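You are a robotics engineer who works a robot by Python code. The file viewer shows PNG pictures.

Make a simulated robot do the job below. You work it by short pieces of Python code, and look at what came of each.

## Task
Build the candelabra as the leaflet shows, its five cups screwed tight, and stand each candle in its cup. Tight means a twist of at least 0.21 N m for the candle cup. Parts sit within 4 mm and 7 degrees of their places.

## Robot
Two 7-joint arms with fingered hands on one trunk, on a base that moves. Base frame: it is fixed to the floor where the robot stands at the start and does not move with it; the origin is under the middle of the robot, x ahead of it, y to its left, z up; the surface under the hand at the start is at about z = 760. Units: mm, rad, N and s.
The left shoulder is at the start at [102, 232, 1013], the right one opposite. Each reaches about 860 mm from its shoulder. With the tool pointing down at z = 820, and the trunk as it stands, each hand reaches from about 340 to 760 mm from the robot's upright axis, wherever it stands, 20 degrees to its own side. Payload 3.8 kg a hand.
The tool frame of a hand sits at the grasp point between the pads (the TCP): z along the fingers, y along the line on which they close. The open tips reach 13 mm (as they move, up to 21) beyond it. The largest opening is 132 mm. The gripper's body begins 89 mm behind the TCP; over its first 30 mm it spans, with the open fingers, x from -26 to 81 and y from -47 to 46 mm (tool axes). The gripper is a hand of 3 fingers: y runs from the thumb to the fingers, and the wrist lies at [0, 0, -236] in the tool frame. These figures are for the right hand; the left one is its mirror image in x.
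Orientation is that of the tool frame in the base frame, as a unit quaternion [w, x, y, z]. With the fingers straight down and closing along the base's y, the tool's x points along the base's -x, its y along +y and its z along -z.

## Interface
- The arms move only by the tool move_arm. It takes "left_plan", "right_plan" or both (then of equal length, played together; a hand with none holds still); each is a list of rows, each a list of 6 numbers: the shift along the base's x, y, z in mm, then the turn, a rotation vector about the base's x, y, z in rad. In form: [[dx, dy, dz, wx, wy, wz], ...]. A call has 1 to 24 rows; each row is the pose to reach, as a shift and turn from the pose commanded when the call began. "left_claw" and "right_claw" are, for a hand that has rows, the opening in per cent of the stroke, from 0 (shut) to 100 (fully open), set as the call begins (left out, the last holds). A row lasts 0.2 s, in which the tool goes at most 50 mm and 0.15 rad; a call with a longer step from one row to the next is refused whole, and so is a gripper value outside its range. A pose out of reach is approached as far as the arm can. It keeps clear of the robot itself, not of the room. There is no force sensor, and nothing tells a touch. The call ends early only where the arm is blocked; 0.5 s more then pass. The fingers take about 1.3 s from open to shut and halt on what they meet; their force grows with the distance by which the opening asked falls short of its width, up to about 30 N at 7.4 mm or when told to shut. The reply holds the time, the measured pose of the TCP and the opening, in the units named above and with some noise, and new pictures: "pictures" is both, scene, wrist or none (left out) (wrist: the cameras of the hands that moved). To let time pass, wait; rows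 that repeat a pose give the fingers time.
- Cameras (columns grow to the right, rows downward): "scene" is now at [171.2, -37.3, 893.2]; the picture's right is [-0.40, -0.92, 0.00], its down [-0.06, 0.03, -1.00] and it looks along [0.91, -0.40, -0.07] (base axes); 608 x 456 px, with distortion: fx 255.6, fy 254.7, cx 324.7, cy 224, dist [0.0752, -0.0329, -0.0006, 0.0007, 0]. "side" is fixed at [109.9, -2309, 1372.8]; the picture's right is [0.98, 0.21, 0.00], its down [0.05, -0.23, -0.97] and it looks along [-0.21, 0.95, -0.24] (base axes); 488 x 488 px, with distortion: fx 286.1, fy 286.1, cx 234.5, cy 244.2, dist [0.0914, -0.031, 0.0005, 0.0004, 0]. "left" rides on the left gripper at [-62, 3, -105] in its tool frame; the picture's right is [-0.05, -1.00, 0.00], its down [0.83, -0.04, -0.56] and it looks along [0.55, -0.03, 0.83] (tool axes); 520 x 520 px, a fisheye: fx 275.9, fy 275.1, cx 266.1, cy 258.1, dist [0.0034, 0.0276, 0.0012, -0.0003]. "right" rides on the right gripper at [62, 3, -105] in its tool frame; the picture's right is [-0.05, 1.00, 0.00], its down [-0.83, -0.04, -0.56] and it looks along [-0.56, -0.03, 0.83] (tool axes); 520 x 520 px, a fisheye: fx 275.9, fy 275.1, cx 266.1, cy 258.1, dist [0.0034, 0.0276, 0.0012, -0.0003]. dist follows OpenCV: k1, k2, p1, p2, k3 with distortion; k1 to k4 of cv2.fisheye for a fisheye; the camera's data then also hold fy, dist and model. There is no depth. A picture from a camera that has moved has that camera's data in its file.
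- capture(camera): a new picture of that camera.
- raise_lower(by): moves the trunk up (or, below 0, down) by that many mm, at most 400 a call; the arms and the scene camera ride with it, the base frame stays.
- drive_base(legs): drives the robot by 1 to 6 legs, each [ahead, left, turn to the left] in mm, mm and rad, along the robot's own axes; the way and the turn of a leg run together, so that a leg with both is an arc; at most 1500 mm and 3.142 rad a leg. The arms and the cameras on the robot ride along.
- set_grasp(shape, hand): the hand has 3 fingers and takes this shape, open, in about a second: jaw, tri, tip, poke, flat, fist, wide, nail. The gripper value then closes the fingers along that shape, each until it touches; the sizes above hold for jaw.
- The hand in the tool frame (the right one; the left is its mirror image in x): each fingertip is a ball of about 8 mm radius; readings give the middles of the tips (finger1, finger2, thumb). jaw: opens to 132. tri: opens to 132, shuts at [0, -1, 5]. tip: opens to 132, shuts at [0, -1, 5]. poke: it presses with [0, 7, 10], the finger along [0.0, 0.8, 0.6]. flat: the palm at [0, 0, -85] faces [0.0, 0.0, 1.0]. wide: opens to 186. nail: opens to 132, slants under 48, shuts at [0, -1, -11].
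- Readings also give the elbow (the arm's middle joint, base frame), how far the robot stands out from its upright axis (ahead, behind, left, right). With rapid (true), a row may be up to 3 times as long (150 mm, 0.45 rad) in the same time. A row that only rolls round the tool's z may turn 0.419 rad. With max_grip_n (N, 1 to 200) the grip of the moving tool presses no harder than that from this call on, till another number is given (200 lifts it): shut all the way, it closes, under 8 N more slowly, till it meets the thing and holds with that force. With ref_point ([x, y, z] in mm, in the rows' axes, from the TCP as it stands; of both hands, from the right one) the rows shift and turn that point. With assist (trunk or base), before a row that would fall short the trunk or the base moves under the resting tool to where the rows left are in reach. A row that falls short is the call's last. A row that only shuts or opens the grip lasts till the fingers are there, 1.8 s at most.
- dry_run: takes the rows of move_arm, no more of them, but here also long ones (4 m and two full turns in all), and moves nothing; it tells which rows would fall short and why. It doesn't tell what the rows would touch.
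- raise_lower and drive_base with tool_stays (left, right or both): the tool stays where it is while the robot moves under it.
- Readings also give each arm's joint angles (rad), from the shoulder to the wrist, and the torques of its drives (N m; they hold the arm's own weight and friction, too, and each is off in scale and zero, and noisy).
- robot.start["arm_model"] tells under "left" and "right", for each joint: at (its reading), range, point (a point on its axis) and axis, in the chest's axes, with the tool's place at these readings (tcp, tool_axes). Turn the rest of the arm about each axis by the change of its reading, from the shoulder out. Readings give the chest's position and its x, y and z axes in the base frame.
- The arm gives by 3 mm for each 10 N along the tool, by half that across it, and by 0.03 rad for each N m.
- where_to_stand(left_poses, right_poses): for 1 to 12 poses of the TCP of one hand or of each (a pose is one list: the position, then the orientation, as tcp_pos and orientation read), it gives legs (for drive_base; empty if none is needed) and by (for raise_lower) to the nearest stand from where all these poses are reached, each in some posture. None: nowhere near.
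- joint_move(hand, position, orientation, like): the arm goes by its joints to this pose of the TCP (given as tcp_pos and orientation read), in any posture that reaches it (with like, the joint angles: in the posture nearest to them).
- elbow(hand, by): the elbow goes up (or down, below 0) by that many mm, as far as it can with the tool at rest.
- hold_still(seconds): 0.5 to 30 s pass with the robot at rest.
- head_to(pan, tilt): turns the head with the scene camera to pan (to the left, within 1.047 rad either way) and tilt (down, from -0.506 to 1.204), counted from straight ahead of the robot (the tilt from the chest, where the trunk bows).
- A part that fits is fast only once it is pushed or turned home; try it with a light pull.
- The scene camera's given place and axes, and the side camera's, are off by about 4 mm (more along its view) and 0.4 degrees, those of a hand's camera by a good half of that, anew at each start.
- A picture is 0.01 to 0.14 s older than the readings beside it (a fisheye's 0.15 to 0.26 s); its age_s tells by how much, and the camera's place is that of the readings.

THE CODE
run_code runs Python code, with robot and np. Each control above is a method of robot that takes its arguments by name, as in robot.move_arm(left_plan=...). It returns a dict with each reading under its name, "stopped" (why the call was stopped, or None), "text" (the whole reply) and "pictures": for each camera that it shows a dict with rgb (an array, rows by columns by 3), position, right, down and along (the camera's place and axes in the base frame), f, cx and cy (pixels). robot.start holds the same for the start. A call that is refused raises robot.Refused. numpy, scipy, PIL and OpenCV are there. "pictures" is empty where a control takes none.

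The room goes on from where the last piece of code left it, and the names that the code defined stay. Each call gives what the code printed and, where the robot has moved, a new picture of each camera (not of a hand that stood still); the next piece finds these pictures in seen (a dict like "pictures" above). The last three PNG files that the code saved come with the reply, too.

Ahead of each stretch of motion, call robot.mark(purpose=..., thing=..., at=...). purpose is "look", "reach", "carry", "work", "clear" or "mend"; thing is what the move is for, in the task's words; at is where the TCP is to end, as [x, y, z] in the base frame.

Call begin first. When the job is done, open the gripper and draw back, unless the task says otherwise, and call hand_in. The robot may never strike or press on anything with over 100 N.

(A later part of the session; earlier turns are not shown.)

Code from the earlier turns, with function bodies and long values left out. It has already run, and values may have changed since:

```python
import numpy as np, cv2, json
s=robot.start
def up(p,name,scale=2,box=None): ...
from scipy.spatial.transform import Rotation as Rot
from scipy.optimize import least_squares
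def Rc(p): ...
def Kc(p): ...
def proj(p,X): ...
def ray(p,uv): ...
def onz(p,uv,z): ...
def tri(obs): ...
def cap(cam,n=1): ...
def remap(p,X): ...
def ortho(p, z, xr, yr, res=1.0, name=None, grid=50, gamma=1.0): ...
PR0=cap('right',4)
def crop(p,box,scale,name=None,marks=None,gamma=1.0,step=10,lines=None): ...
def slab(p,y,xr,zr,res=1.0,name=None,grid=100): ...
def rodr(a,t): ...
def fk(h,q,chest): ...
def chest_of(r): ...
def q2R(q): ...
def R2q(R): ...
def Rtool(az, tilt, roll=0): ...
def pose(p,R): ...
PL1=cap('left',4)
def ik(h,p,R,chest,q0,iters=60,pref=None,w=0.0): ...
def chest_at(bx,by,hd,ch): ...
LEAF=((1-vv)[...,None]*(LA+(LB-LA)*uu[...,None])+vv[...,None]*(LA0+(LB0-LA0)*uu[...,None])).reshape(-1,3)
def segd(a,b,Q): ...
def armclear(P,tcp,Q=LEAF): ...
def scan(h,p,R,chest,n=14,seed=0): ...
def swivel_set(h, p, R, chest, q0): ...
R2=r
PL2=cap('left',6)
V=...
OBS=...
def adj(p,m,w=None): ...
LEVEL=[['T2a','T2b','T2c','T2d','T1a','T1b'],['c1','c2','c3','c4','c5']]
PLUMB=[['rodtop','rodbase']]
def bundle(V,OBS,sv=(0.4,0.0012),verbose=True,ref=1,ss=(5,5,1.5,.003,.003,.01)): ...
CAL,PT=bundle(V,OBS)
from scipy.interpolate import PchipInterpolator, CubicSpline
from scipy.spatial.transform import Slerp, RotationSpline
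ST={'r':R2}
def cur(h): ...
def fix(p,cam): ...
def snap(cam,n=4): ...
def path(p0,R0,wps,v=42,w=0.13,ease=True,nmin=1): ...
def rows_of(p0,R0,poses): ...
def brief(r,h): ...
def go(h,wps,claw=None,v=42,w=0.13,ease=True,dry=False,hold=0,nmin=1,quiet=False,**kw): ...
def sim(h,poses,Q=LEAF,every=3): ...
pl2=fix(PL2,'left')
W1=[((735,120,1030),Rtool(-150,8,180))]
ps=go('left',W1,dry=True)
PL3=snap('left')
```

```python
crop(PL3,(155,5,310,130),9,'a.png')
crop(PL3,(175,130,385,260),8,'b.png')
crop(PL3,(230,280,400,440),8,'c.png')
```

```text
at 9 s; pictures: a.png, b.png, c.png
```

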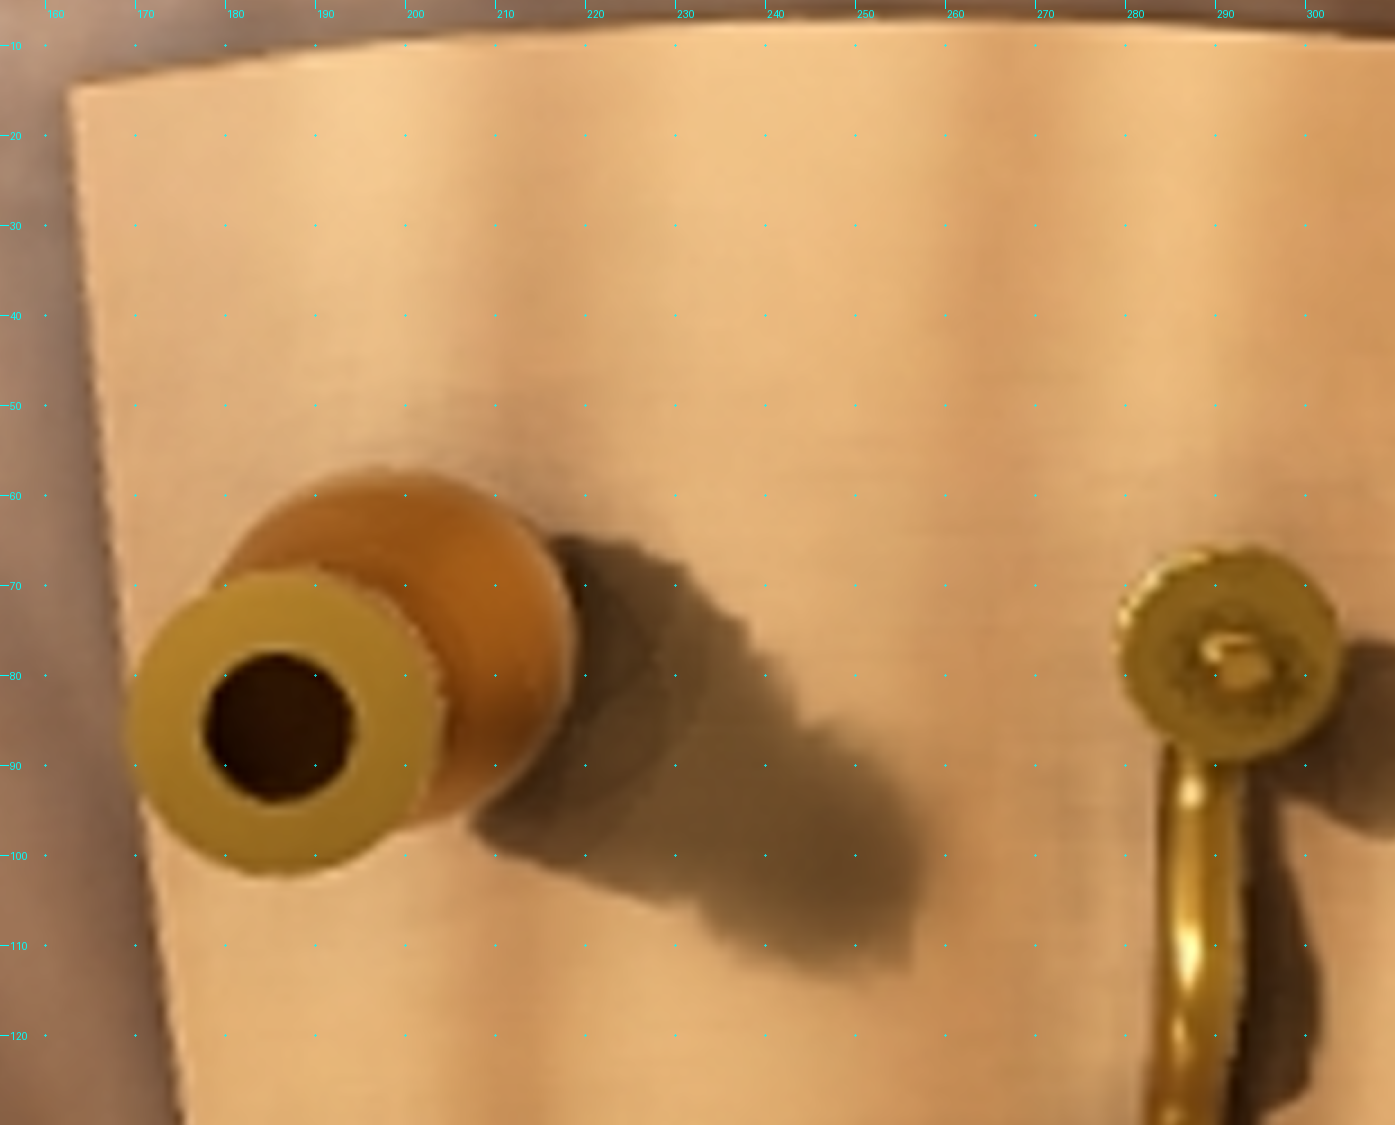

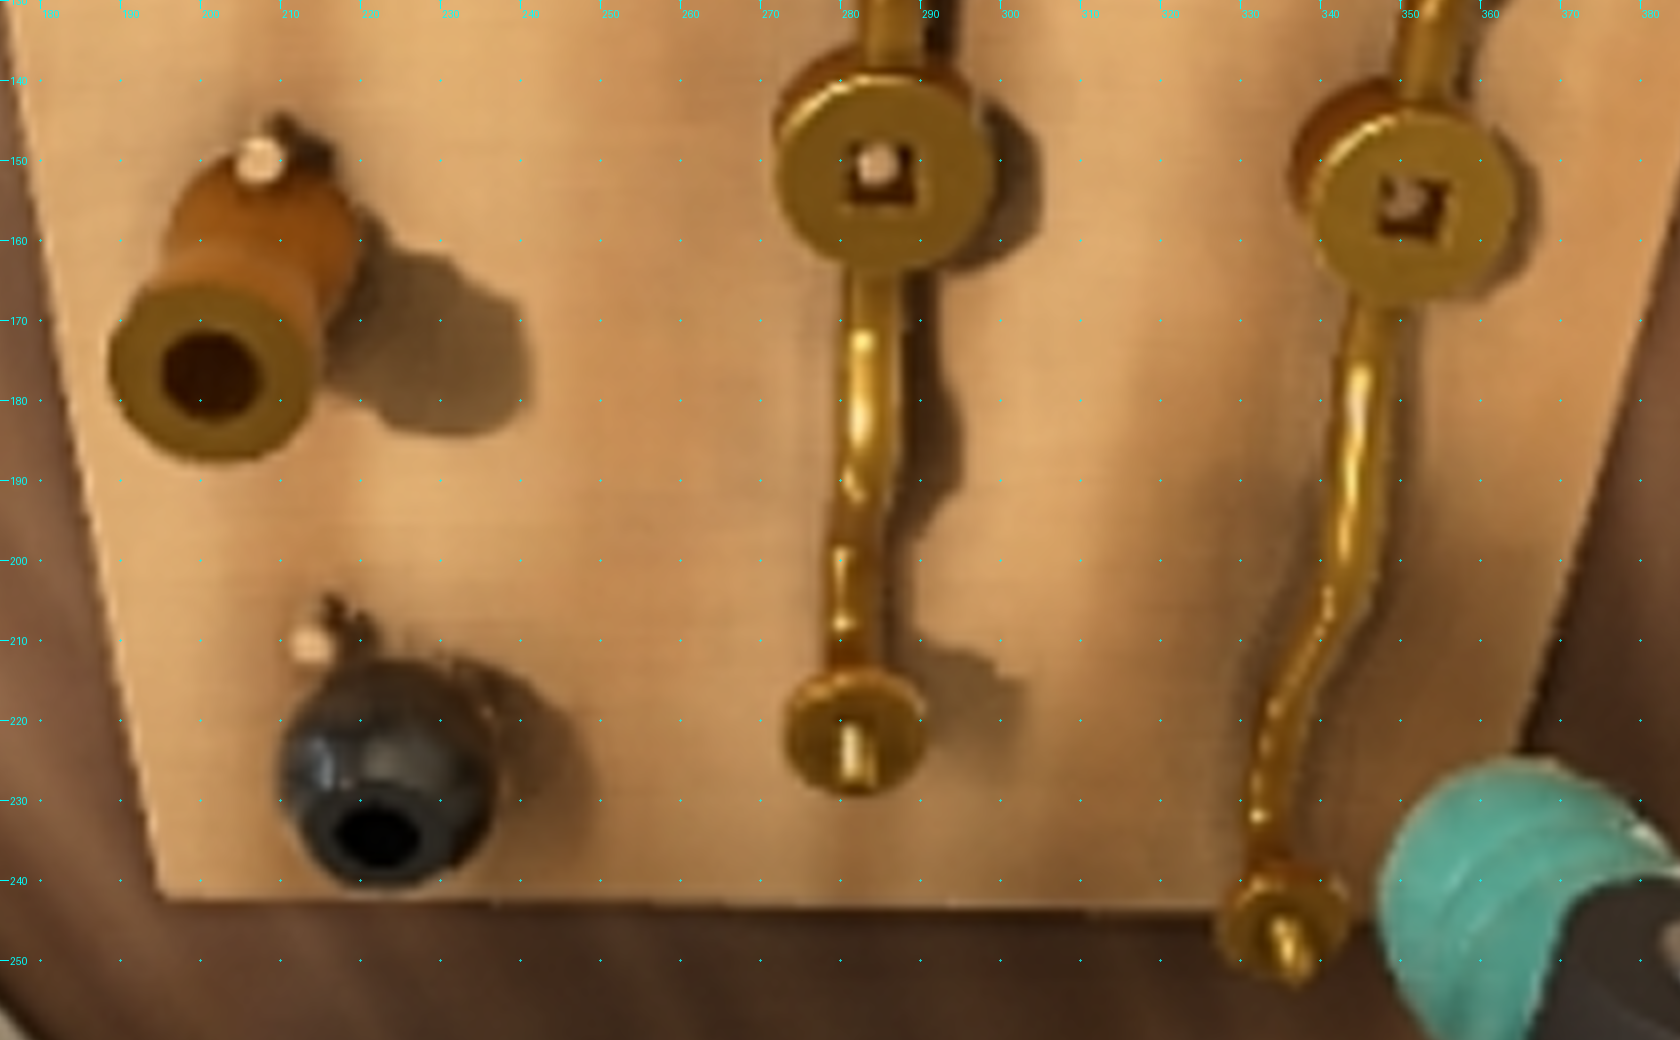

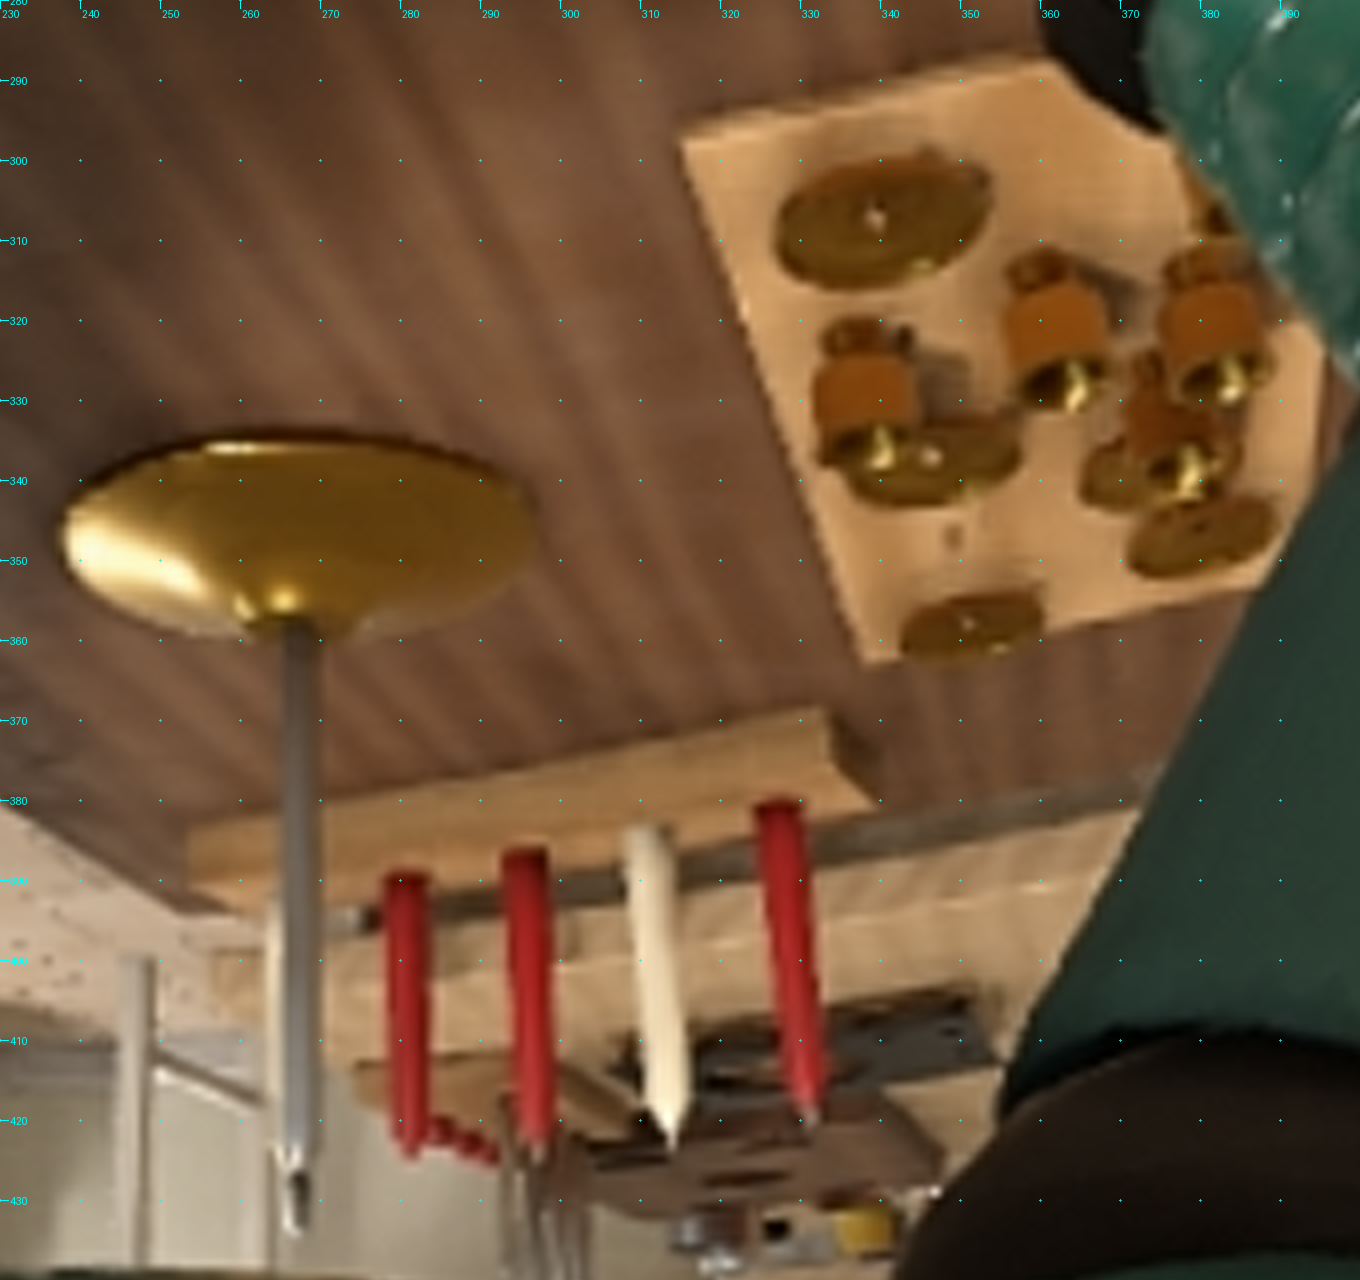

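```python
V['PL3']=(PL3['raw'],'left',1)
for n,uv in {'T2a':(315.2,298.4),'T2b':(338,363),'rodtop':(266.7,434.2),'rodbase':(267.6,358),'p1pin':(339.7,307.8),'p2pin':(346.5,337.2),'neck':(201.4,176.7),'ball':(221.9,234.5),'T1a':(195,242.3),'c4':(362.7,328),'c2':(382.6,326.8)}.items(): OBS[n]['PL3']=uv
OBS['vase']={'PL3':(186,85.8),'PL2':(1.3,242.7)}
OBS['hubL']={'PL3':(351.6,155.8),'PL2':(22.2,153.9)}
OBS['hubS']={'PL3':(285,151.8),'PL2':(32,191.2)}
OBS['T1d']={'PL3':(162.6,14.8),'PL1':(60.3,18.6)}
LEVEL[0].append('T1d')
CAL,PT=bundle(V,OBS)
RV=Rtool(-90,35,180)
g=np.r_[PT['vase'][:2],795]
r=go('left',[(g-90*RV[:,2],RV)])
PL4=snap('left')
up(PL4,'a.png',3)
```

```text
cost 89.41495617819649
scene [11.24 -2.53 -0.47] [-0.3  -0.09 -0.56] sd [1.4 2.2 1.2] [0.13 0.18 0.1 ]
left [1.13 5.46 3.19] [-0.17  0.38  0.02] sd [1.3 1.8 2. ] [0.09 0.12 0.13]
right [-2.21 -5.02 -1.9 ] [-0.02  0.32  0.01] sd [1.7 2.  2.2] [0.14 0.14 0.15]
stand [[ 0.04 -3.45  0.65]
 [-0.    0.   -0.  ]] [[ 0.11 -0.17 -0.28]
 [-0.   -0.   -0.  ]]
SC0 rms 0.34 [ 0.19  0.52 -0.14] [0.05 0.07 0.16]
SC2 rms 0.17 [-0.17 -0.73  0.18] [-0.06 -0.05 -0.14]
PR0 rms 0.17 [0.08 0.03 0.2 ] [ 0.02 -0.13  0.01]
PR1 rms 0.3 [-0.22 -0.1  -0.25] [-0.    0.12  0.  ]
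PL0 rms 0.16 [ 0.13 -0.23 -0.21] [-0.02 -0.   -0.05]
PL1 rms 0.31 [-0.19 -0.16  0.51] [-0.15  0.01  0.02]
PL2 rms 0.19 [ 0.01  0.65 -0.  ] [ 0.12 -0.03  0.61]
PL3 rms 0.24 [ 0.16  0.06 -0.23] [ 0.01 -0.02 -0.15]
T2a [ 690.6 -162.9  767.9] [1.3 1.2 2.5]
T2b [ 629.9 -527.5  767.9] [1.8 2.1 2.5]
T2c [ 857.9 -190.6  767.9] [1.9 1.5 2.5]
T2d [ 797.4 -556.7  768. ] [2.5 2.4 2.5]
c1 [ 818.8 -212.7  805. ] [1.8 1.4 2.5]
c2 [ 797.4 -295.6  804.9] [1.8 1.5 2.5]
c3 [ 776.7 -345.1  805. ] [1.8 1.6 2.5]
c4 [ 757.3 -270.3  805. ] [1.6 1.4 2.5]
c5 [ 700.3 -274.9  805.1] [1.5 1.4 2.5]
rodtop [ 497.4 -321.7  992.5] [1.2 1.4 2.1]
rodbase [ 497.4 -321.7  794.3] [1.2 1.4 2.5]
pin [ 689.7 -422.9  776.1] [1.8 1.8 2.6]
p1pin [ 726.1 -210.1  775.5] [1.5 1.3 2.5]
p2pin [ 702.2 -352.   775.8] [1.7 1.6 2.6]
T1a [581.4  69.5 768. ] [0.9 1.  2.5]
T1b [805.7 -61.6 767.9] [1.7 1.3 2.5]
neck [685.  173.4 813.8] [1.1 1.2 2.4]
ball [649.5  83.5 803. ] [1.  1.  2.5]
vase [742.7 264.9 845.4] [1.4 1.5 2.6]
hubL [844.  102.2 784.6] [1.6 1.4 2.6]
hubS [775.  142.1 785.3] [1.4 1.3 2.6]
T1d [742.4 344.4 768. ] [1.4 1.7 2.5]
left t 10.6 stop None tcp [741.  316.8 868.7] z [ 0.002 -0.571 -0.821] y [-1.    -0.002 -0.001] w 84.2 
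   q [ 1.52  2.11 -2.    1.39 -0.27  1.13 -0.48] elb [494.4, 397.3, 1223.6] leafclear 118 tau [-1.09, 4.59, 1.55, -2.01, 0.24, 0.36, -0.04]
   NOTE ["left joints allow a turn about the tool's z of: [2.618, -3.491]"]
at 11 s; pictures: scene, left, side, a.png
```

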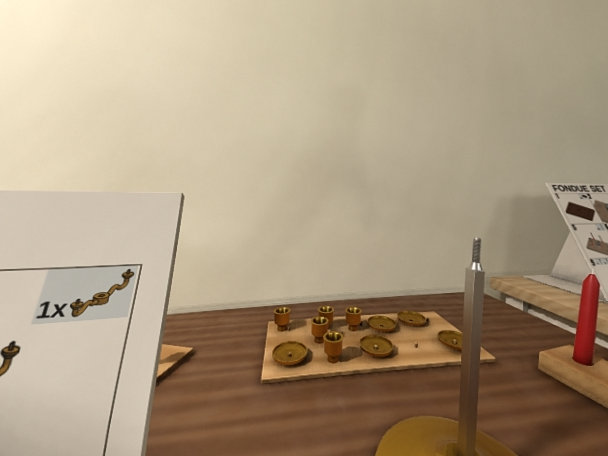

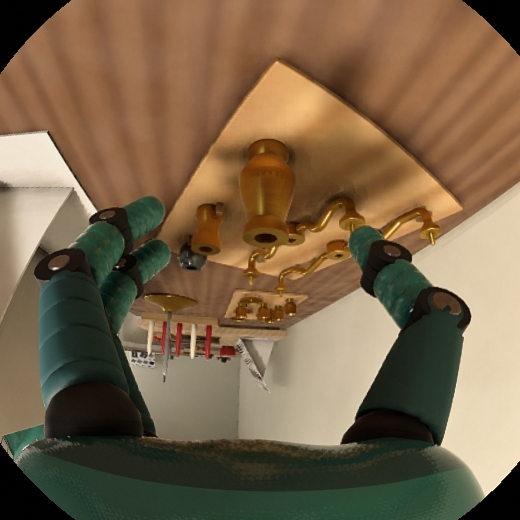

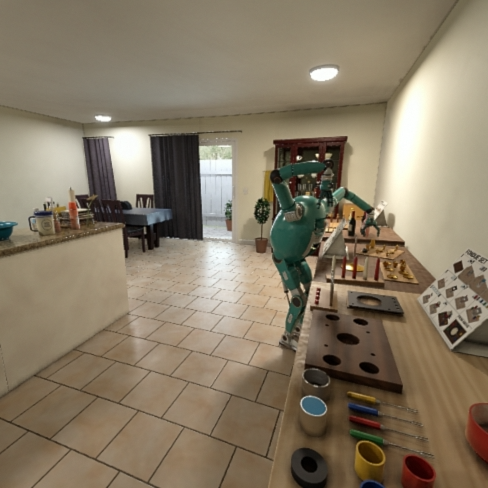

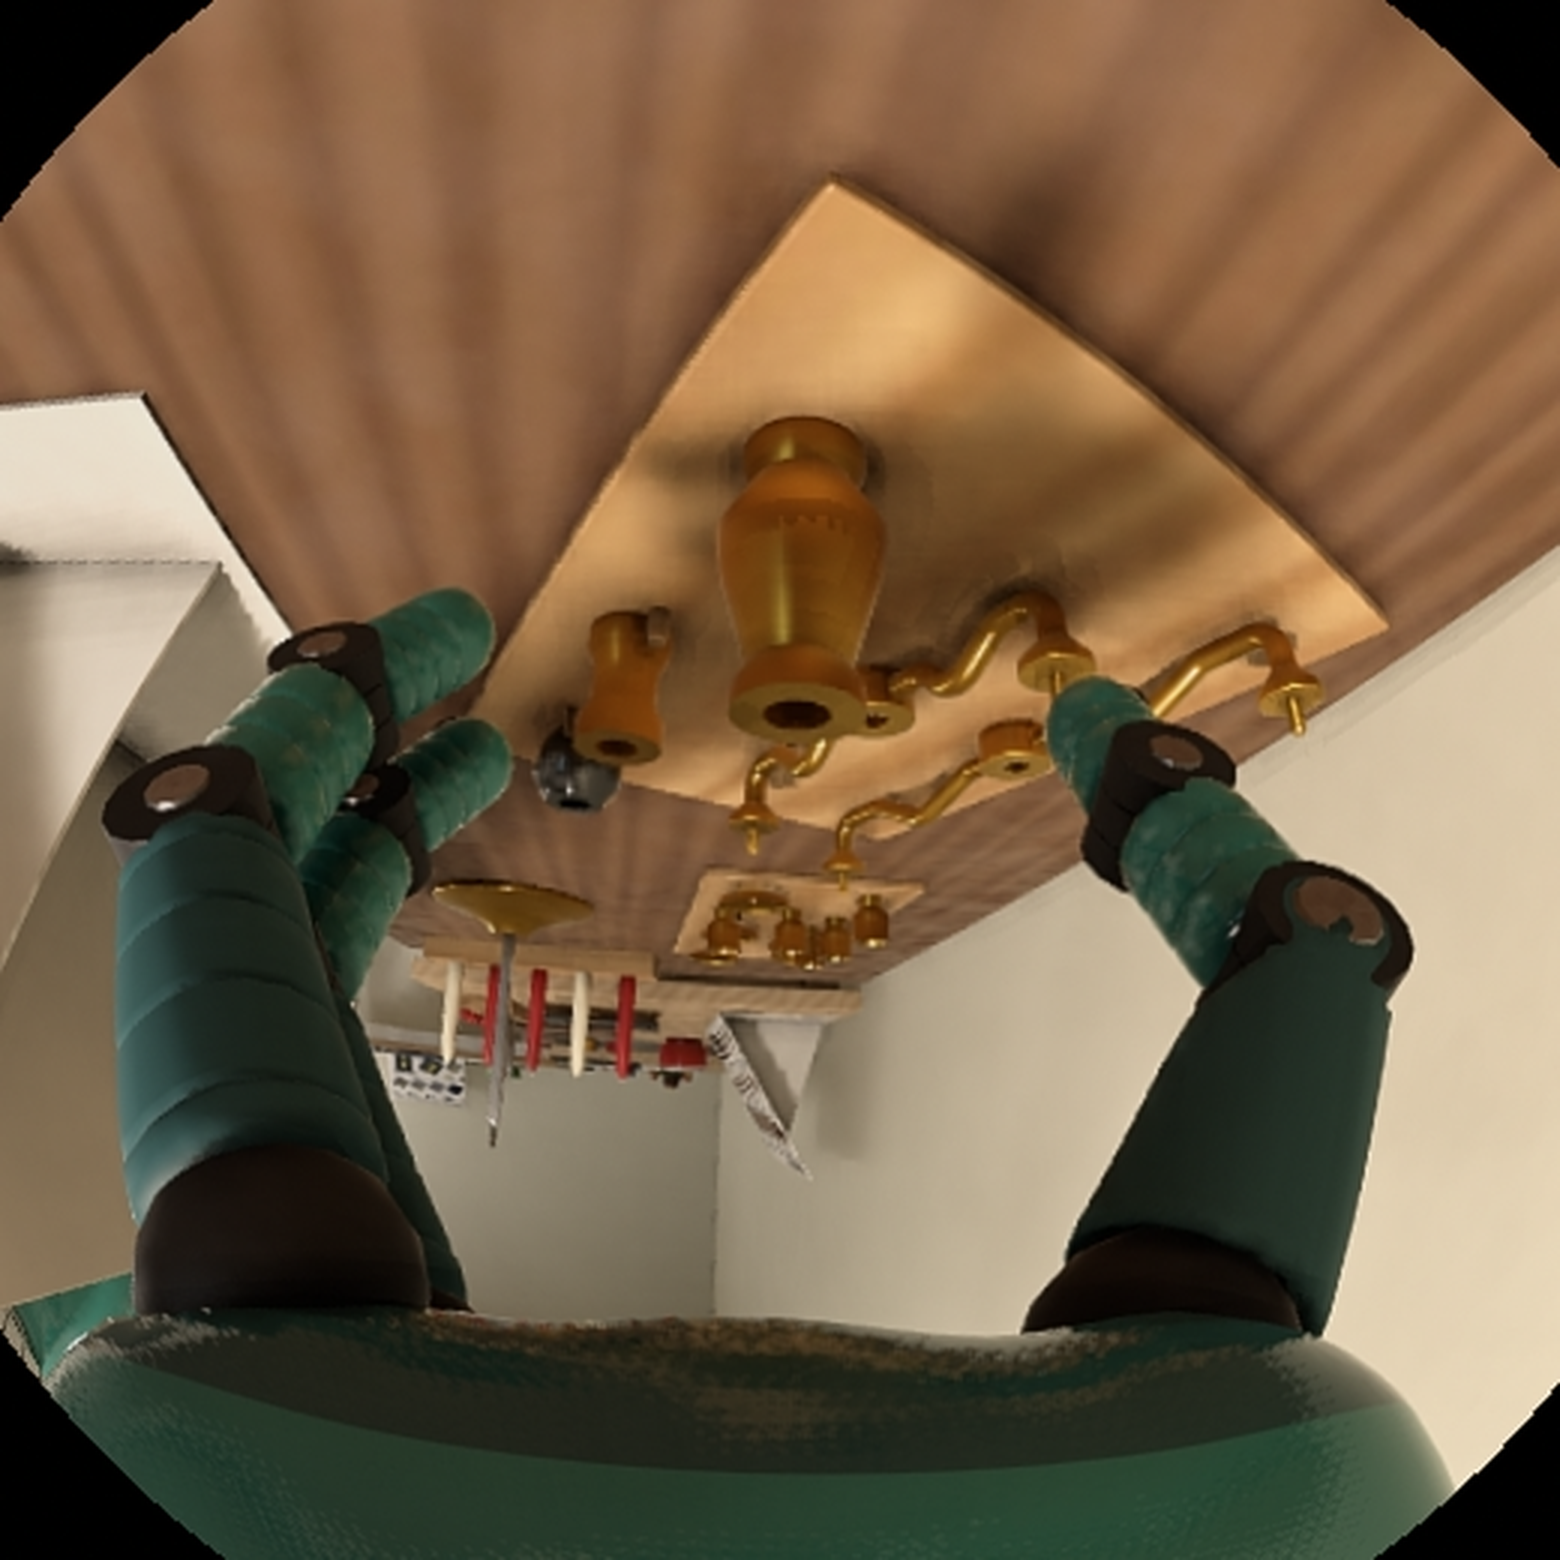

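```python
crop(PL4,(165,125,365,300),8,'a.png',gamma=0.8)
crop(PL4,(130,280,320,395),8,'b.png',gamma=0.8)
crop(PL4,(260,45,475,260),6,'c.png',gamma=0.8)
for i in range(3):
    p=robot.capture(camera='left')['pictures']['left']; print(p['position'],p['along'],p['right'])
p0,R0=cur('left'); print((p['position']-p0)@R0, Rc(p).T@R0)
print(ST['r']['text'])
```

```text
[736.  426.2 919.3] [ 0.033 -0.93  -0.365] [ 0.999  0.046 -0.028]
[736.  426.2 919.3] [ 0.033 -0.93  -0.365] [ 0.999  0.046 -0.028]
[736.  426.2 919.3] [ 0.033 -0.93  -0.365] [ 0.999  0.046 -0.028]
[ -60.925    4.759 -104.015] [[-0.053 -0.999 -0.002]
 [ 0.83  -0.043 -0.556]
 [ 0.555 -0.031  0.831]]
time_s: 10.6
left_tcp_pos: [741.0, 316.8, 868.7]
left_orientation: [0.211, 0.675, -0.674, 0.212]
left_width: 84.2
left_shape: jaw
left_fingertips: [[-11.8, 51.4, 4.5], [12.0, 50.9, 4.9], [0.4, -51.5, 3.3]]
left_joint angles: [1.524, 2.11, -2.005, 1.391, -0.267, 1.131, -0.475]
left_joint torques: [-1.09, 4.59, 1.55, -2.01, 0.24, 0.36, -0.04]
left_elbow: [494.4, 397.3, 1223.6]
right_tcp_pos: [275.8, -466.9, 1190.0]
right_orientation: [0.0, 0.269, 0.963, 0.0]
right_width: 131.9
right_shape: jaw
right_fingertips: [[12.8, 73.5, 4.6], [-12.6, 73.5, 4.7], [0.0, -74.9, 4.4]]
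right_joint angles: [0.648, 2.452, 0.22, 1.895, -0.59, 1.7, 2.131]
right_joint torques: [5.21, 6.96, 5.69, -4.64, -0.02, 0.02, 0.08]
right_elbow: [-17.3, -454.9, 1364.5]
left joints allow a turn about the tool's z of: [2.618, -3.491]
trunk travel left (down, up): [-420.0, 61.0]
robot x, y, heading: [165.8, -42.0, -0.549]
stands out: [366.0, 280.0, 780.0, 527.0]
chest position: [187.0, -55.0, 1122.9]
chest axes: [[0.7987, -0.4848, -0.3563], [0.5189, 0.8548, 0.0], [0.3046, -0.1849, 0.9344]]
head pan, tilt: [0.218, 0.099]
at 11 s; pictures: a.png, b.png, c.png
```

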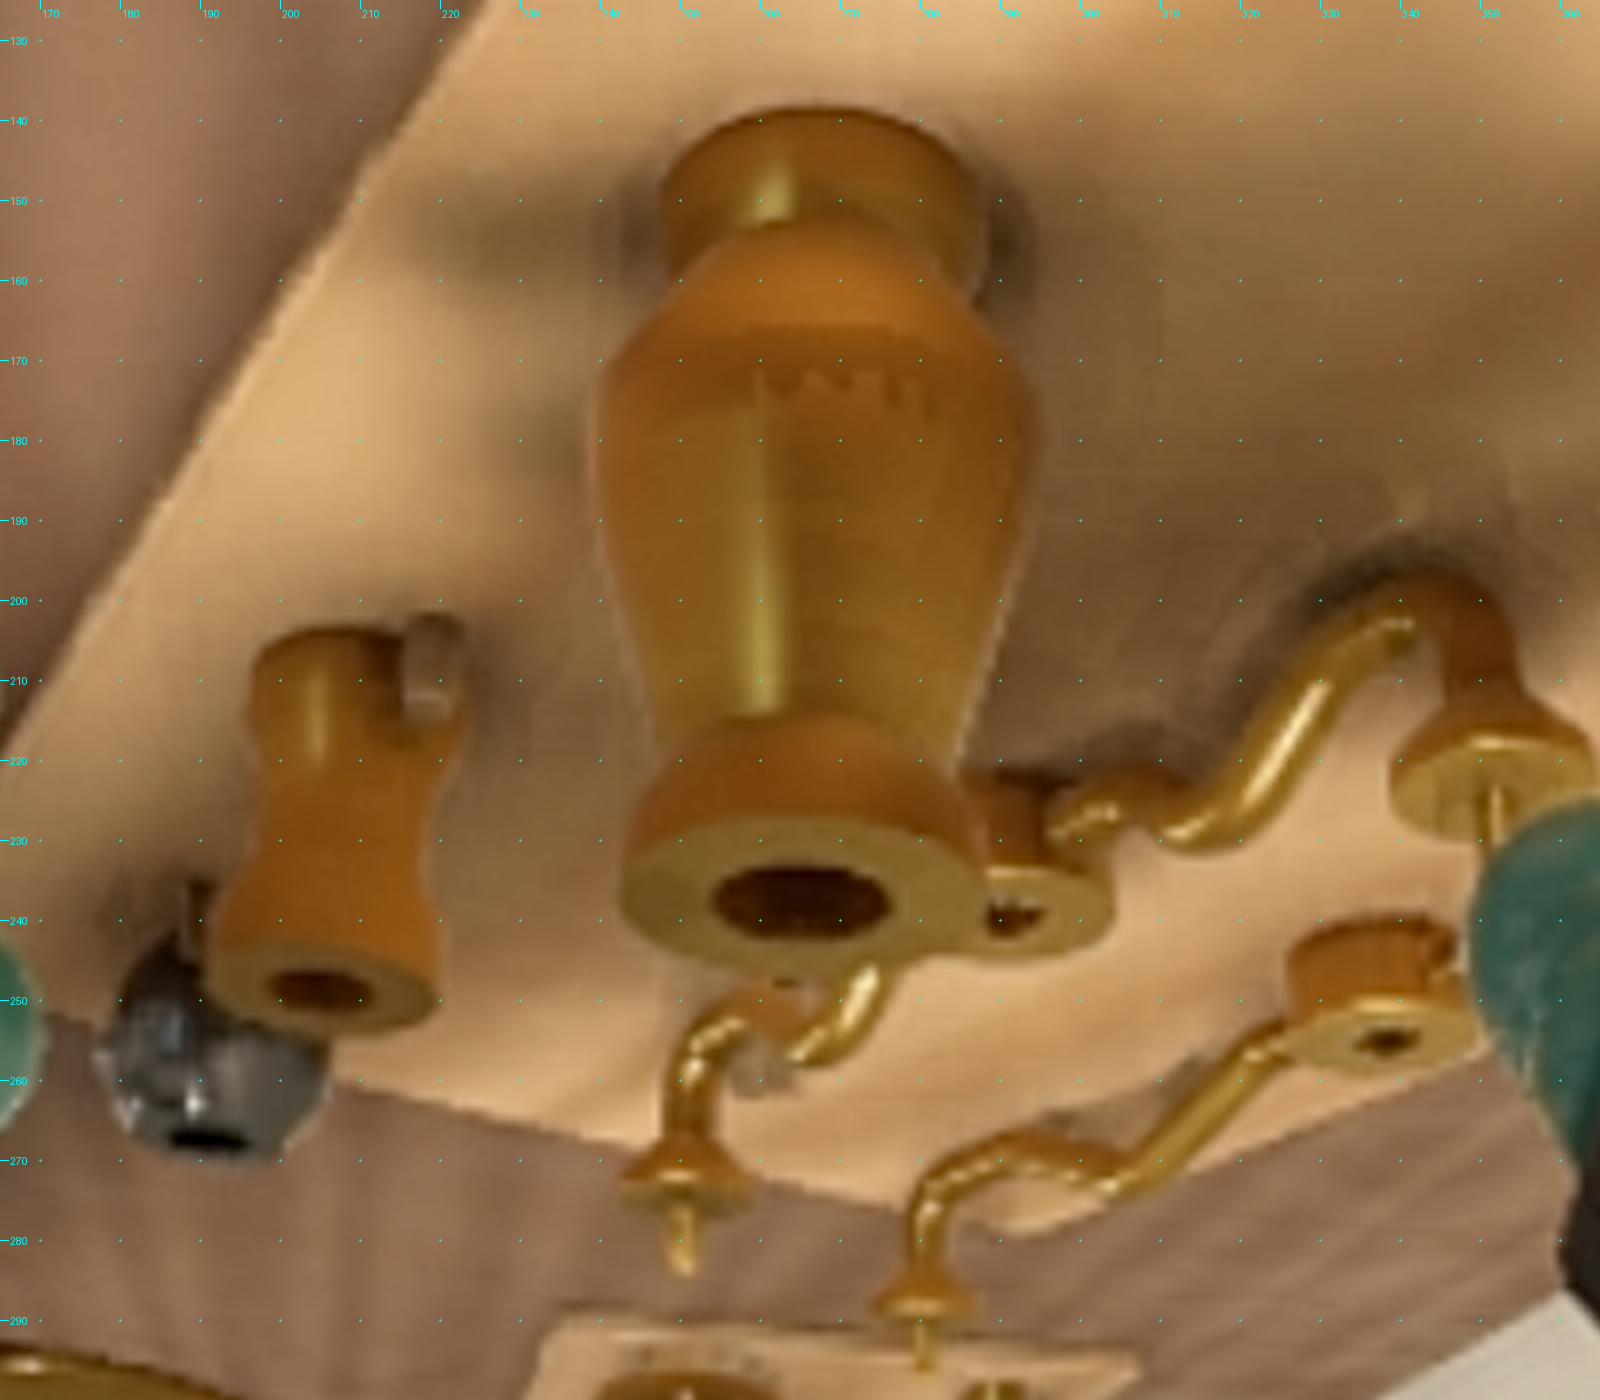

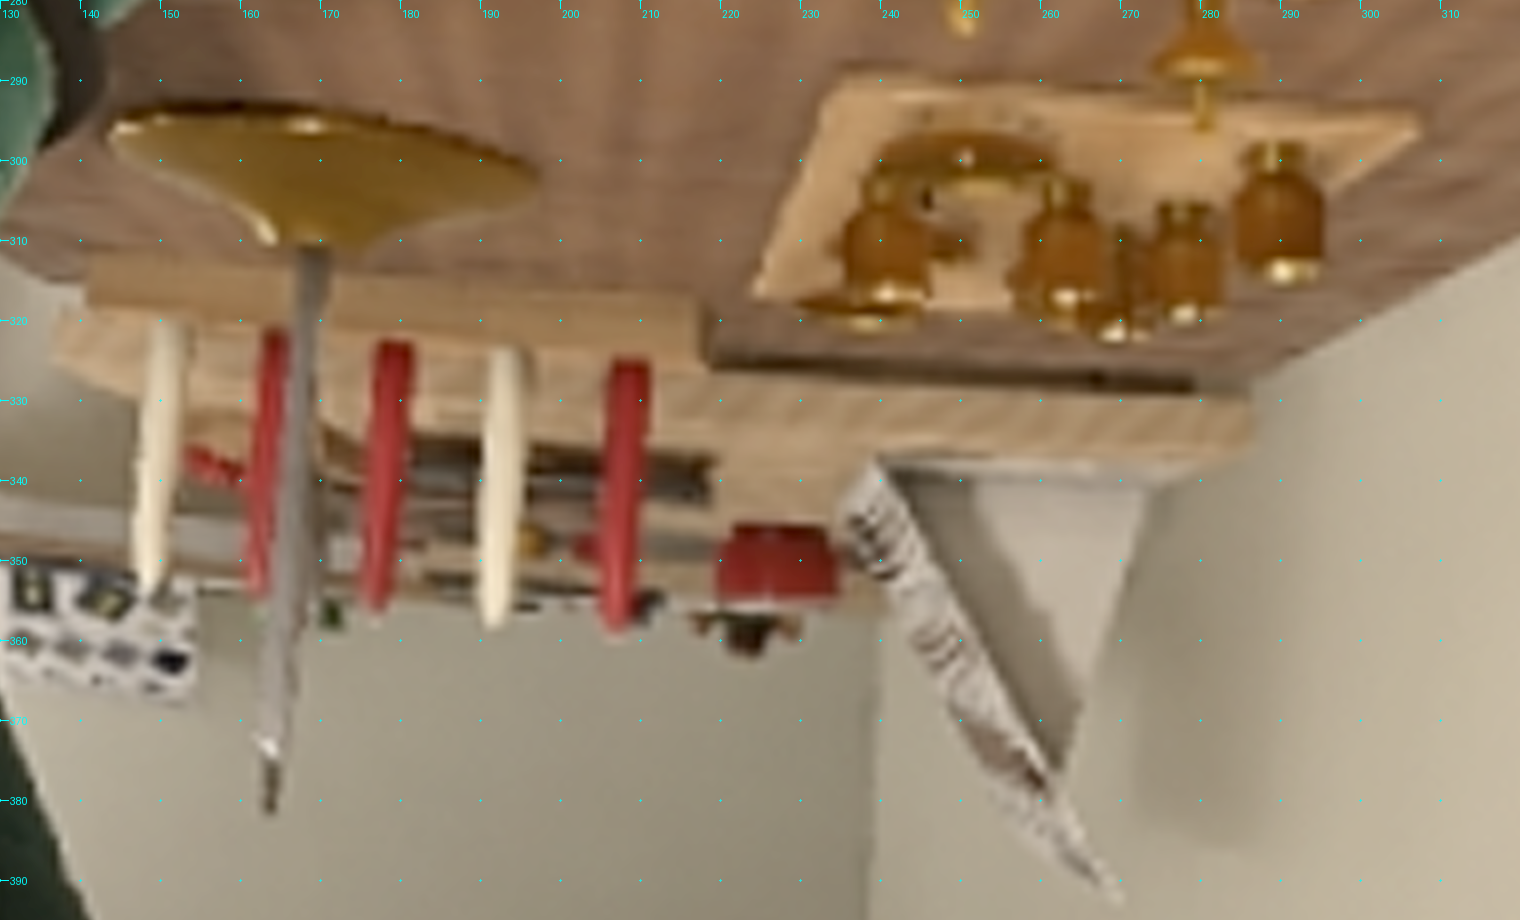

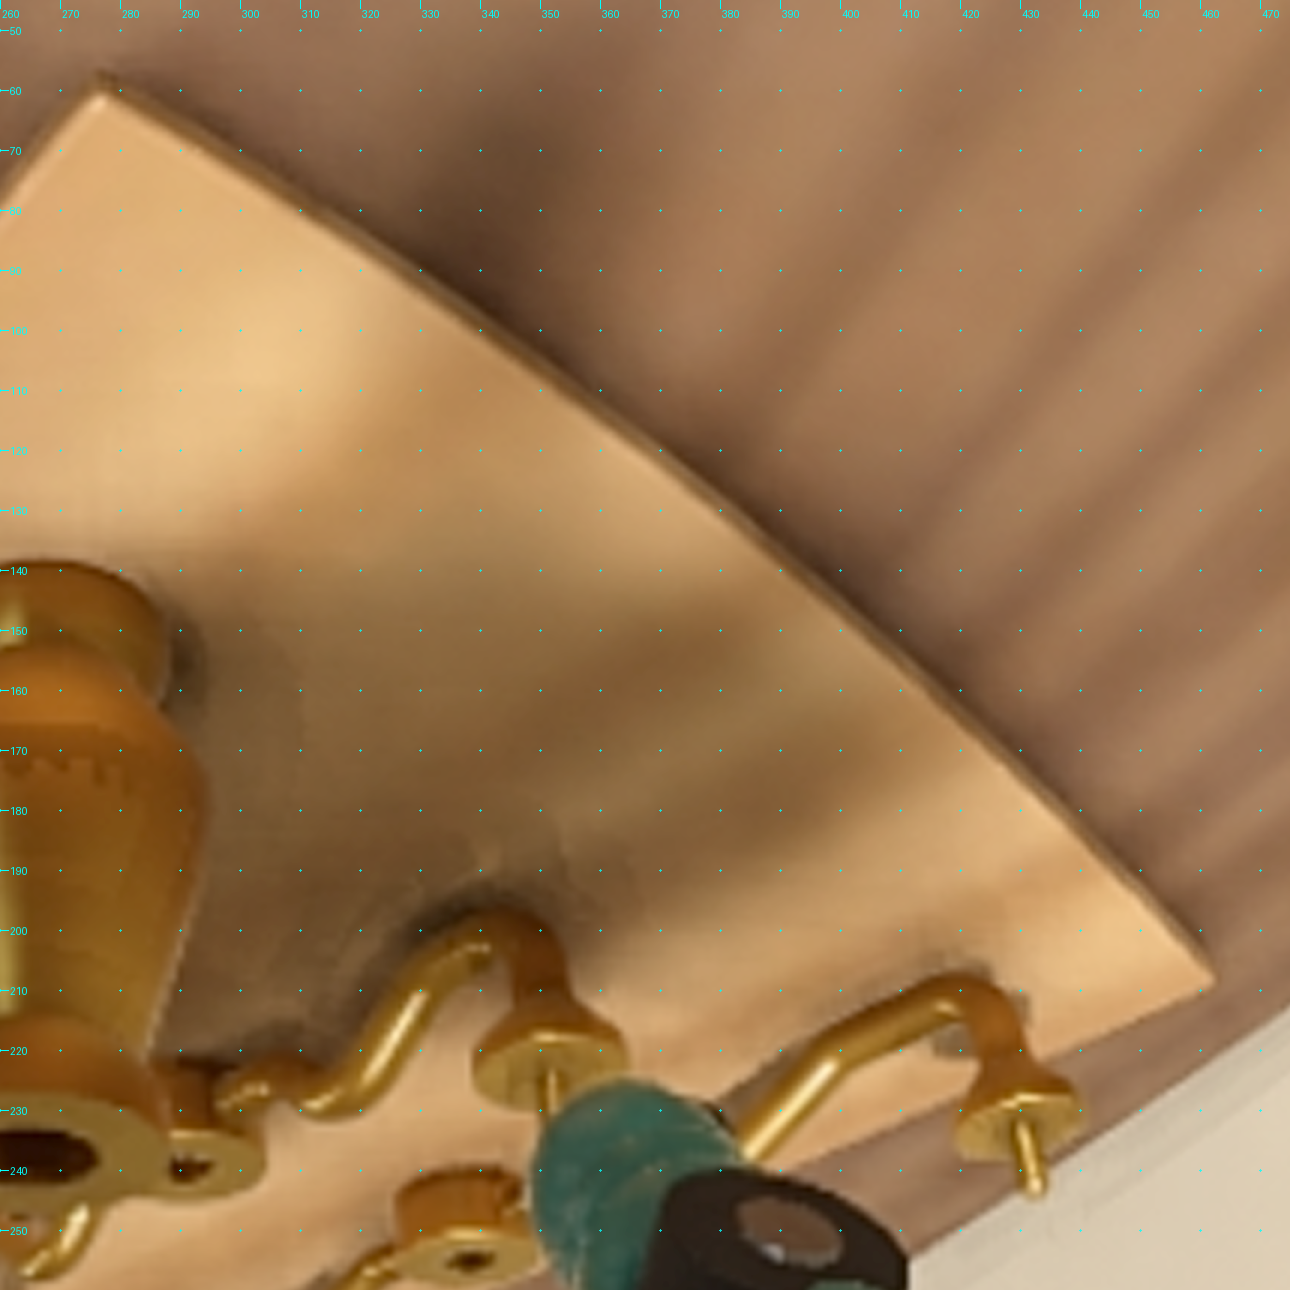

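```python
print(PL4['raw']['position'],PL3['raw']['position'])
V['PL4']=(PL4['raw'],'left',1)
for n,uv in {'T2a':(233.6,291.4),'T2b':(224,316.7),'T2c':(307.6,296.3),'rodtop':(163.7,381.7),'rodbase':(169.4,310.6),'neck':(205.1,248.7),'ball':(190.9,267.4),'vase':(265.2,237.8),'hubL':(338.3,255),'hubS':(291.5,239.5),'T1b':(292.6,279.6),'T1d':(276.8,60.5)}.items(): OBS[n]['PL4']=uv
OBS['T1c']={'PL4':(462.6,208.6),'PL3':(412.6,28)}
LEVEL[0].append('T1c')
CAL,PT=bundle(V,OBS,sv=(1.0,0.005))
```

```text
[736.  426.2 919.3] [ 822.2  272.5 1080.9]
cost 62.799908499525515
scene [ 9.53 -3.03  1.71] [-0.15 -0.09 -0.43] sd [1.8 2.  1.7] [0.2  0.22 0.21]
left [0.71 4.82 2.52] [0.03 0.33 0.07] sd [1.4 1.9 2. ] [0.14 0.16 0.15]
right [-1.67 -2.57 -0.34] [-0.06  0.21 -0.03] sd [1.8 1.8 2.2] [0.18 0.19 0.18]
stand [[-0.3  -3.29  0.62]
 [-0.    0.    0.  ]] [[ 0.11 -0.17 -0.23]
 [-0.    0.    0.  ]]
SC0 rms 0.3 [0.41 0.53 0.1 ] [-0.01  0.16  0.14]
SC2 rms 0.17 [-0.46 -1.34  0.2 ] [-0.19  0.03 -0.05]
PR0 rms 0.16 [-0.28 -0.06  0.15] [ 0.14 -0.22  0.09]
PR1 rms 0.3 [-0.22 -0.31 -0.42] [0.09 0.11 0.12]
PL0 rms 0.11 [ 0.33 -0.28 -0.24] [-0.13 -0.06 -0.09]
PL1 rms 0.28 [-0.25  0.    0.72] [-0.27  0.01  0.07]
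PL2 rms 0.16 [-0.28  2.34 -0.03] [ 0.14 -0.04  0.81]
PL3 rms 0.27 [ 0.26 -0.8   0.08] [-0.27 -0.04 -0.03]
PL4 rms 0.21 [ 0.49  0.48 -0.53] [ 0.26 -0.14 -0.2 ]
T2a [ 692.1 -162.2  769.9] [1.6 1.5 2.2]
T2b [ 632.5 -525.8  769.9] [2.3 2.5 2.3]
T2c [ 859.2 -189.5  769.9] [2.1 1.7 2.3]
T2d [ 799.8 -554.8  770. ] [2.9 2.8 2.3]
c1 [ 820.  -211.6  807.1] [2.  1.7 2.2]
c2 [ 798.8 -294.2  807. ] [2.1 1.8 2.2]
c3 [ 778.3 -343.6  807.1] [2.2 1.9 2.2]
c4 [ 758.8 -269.1  807.1] [1.9 1.7 2.2]
c5 [ 702.  -273.7  807.2] [1.8 1.7 2.2]
rodtop [ 499.8 -320.8  993.4] [1.7 1.8 1.9]
rodbase [ 499.8 -320.8  795.4] [1.7 1.8 2.2]
pin [ 691.8 -421.4  778.2] [2.2 2.2 2.4]
p1pin [ 727.6 -209.3  777.5] [1.8 1.6 2.3]
p2pin [ 704.1 -350.7  778. ] [2.  1.9 2.3]
T1a [583.5  69.6 770. ] [1.2 1.2 2.3]
T1b [806.5 -61.3 770. ] [1.8 1.5 2.3]
neck [686.4 173.2 815.2] [1.2 1.4 2.2]
ball [651.3  83.6 804.5] [1.2 1.3 2.2]
vase [742.9 264.5 845.4] [1.4 1.7 2.1]
hubL [844.5 102.3 786.4] [1.7 1.6 2.3]
hubS [776.3 142.2 786.7] [1.5 1.5 2.3]
T1d [743.9 343.6 770. ] [1.5 1.9 2.3]
T1c [966.9 214.6 769.9] [2.2 2.  2.3]
at 11 s; pictures: none, as the robot has not moved
```

```python
def circ(c,r,n=(0,0,1),N=48,a0=0,a1=2*np.pi):
    n=np.array(n,float);n/=np.linalg.norm(n); u=np.cross(n,[0,1,0] if abs(n[1])<0.9 else [1,0,0]); u/=np.linalg.norm(u); u=-u; v=np.cross(n,u)
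    t=np.linspace(a0,a1,N); return np.array(c,float)+r*(np.cos(t)[:,None]*u+np.sin(t)[:,None]*v)
def sph(p,c,r):
    d=np.array(c)-p['position']; L=np.linalg.norm(d); return circ(p['position']+d*(1-r*r/L/L),r*np.sqrt(1-r*r/L/L),d)
NOM={'left':np.array([-62,3,-105.]),'right':np.array([62,3,-105.])}
# camera axes in the tool frame, from the start pictures
CT={'left':np.array([[-0.0525,0.8303,0.5548],[-0.9986,-0.0436,-0.0291],[0,-0.5556,0.8315]]),'right':np.array([[-0.0525,-0.8303,-0.5548],[0.9986,-0.0436,-0.0291],[0,-0.5556,0.8315]])}
def toolcam(p,h,m=None):
    q=dict(p); q['position']=NOM[h].copy(); q['right'],q['down'],q['along']=CT[h].T
    return q if m is None else adj(q,m)
tc0=toolcam(PL4['raw'],'left'); tc1=toolcam(PL4['raw'],'left',CAL['left'])
tips=np.array(ST['r']['left_fingertips'])
def overlay_tips(tc,tips,ci,ref): 
    # express in ref camera for drawing
    out=[]
    for t in tips:
        uv=proj(tc,sph(tc,t,8)); out.append((ref['position']+100*ray(ref,uv),ci))
    return out
crop(tc0,(100,180,420,300),5.5,'a.png',lines=overlay_tips(tc0,tips,0,tc0)+overlay_tips(tc1,tips,1,tc0),gamma=0.7)
tp=np.array(s['left_fingertips']); t0=toolcam(PL2,'left')
crop(t0,(60,180,460,300),4.5,'b.png',lines=overlay_tips(tc0,tp,0,tc0)+overlay_tips(tc1,tp,1,tc0),gamma=0.7)
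tp=np.array(s['right_fingertips']); t0=toolcam(PR0,'right'); t1=toolcam(PR0,'right',CAL['right'])
crop(t0,(60,180,460,300),4.5,'c.png',lines=overlay_tips(t0,tp,0,t0)+overlay_tips(t1,tp,1,t0),gamma=0.7)
```

```text
at 11 s; pictures: a.png, b.png, c.png
```

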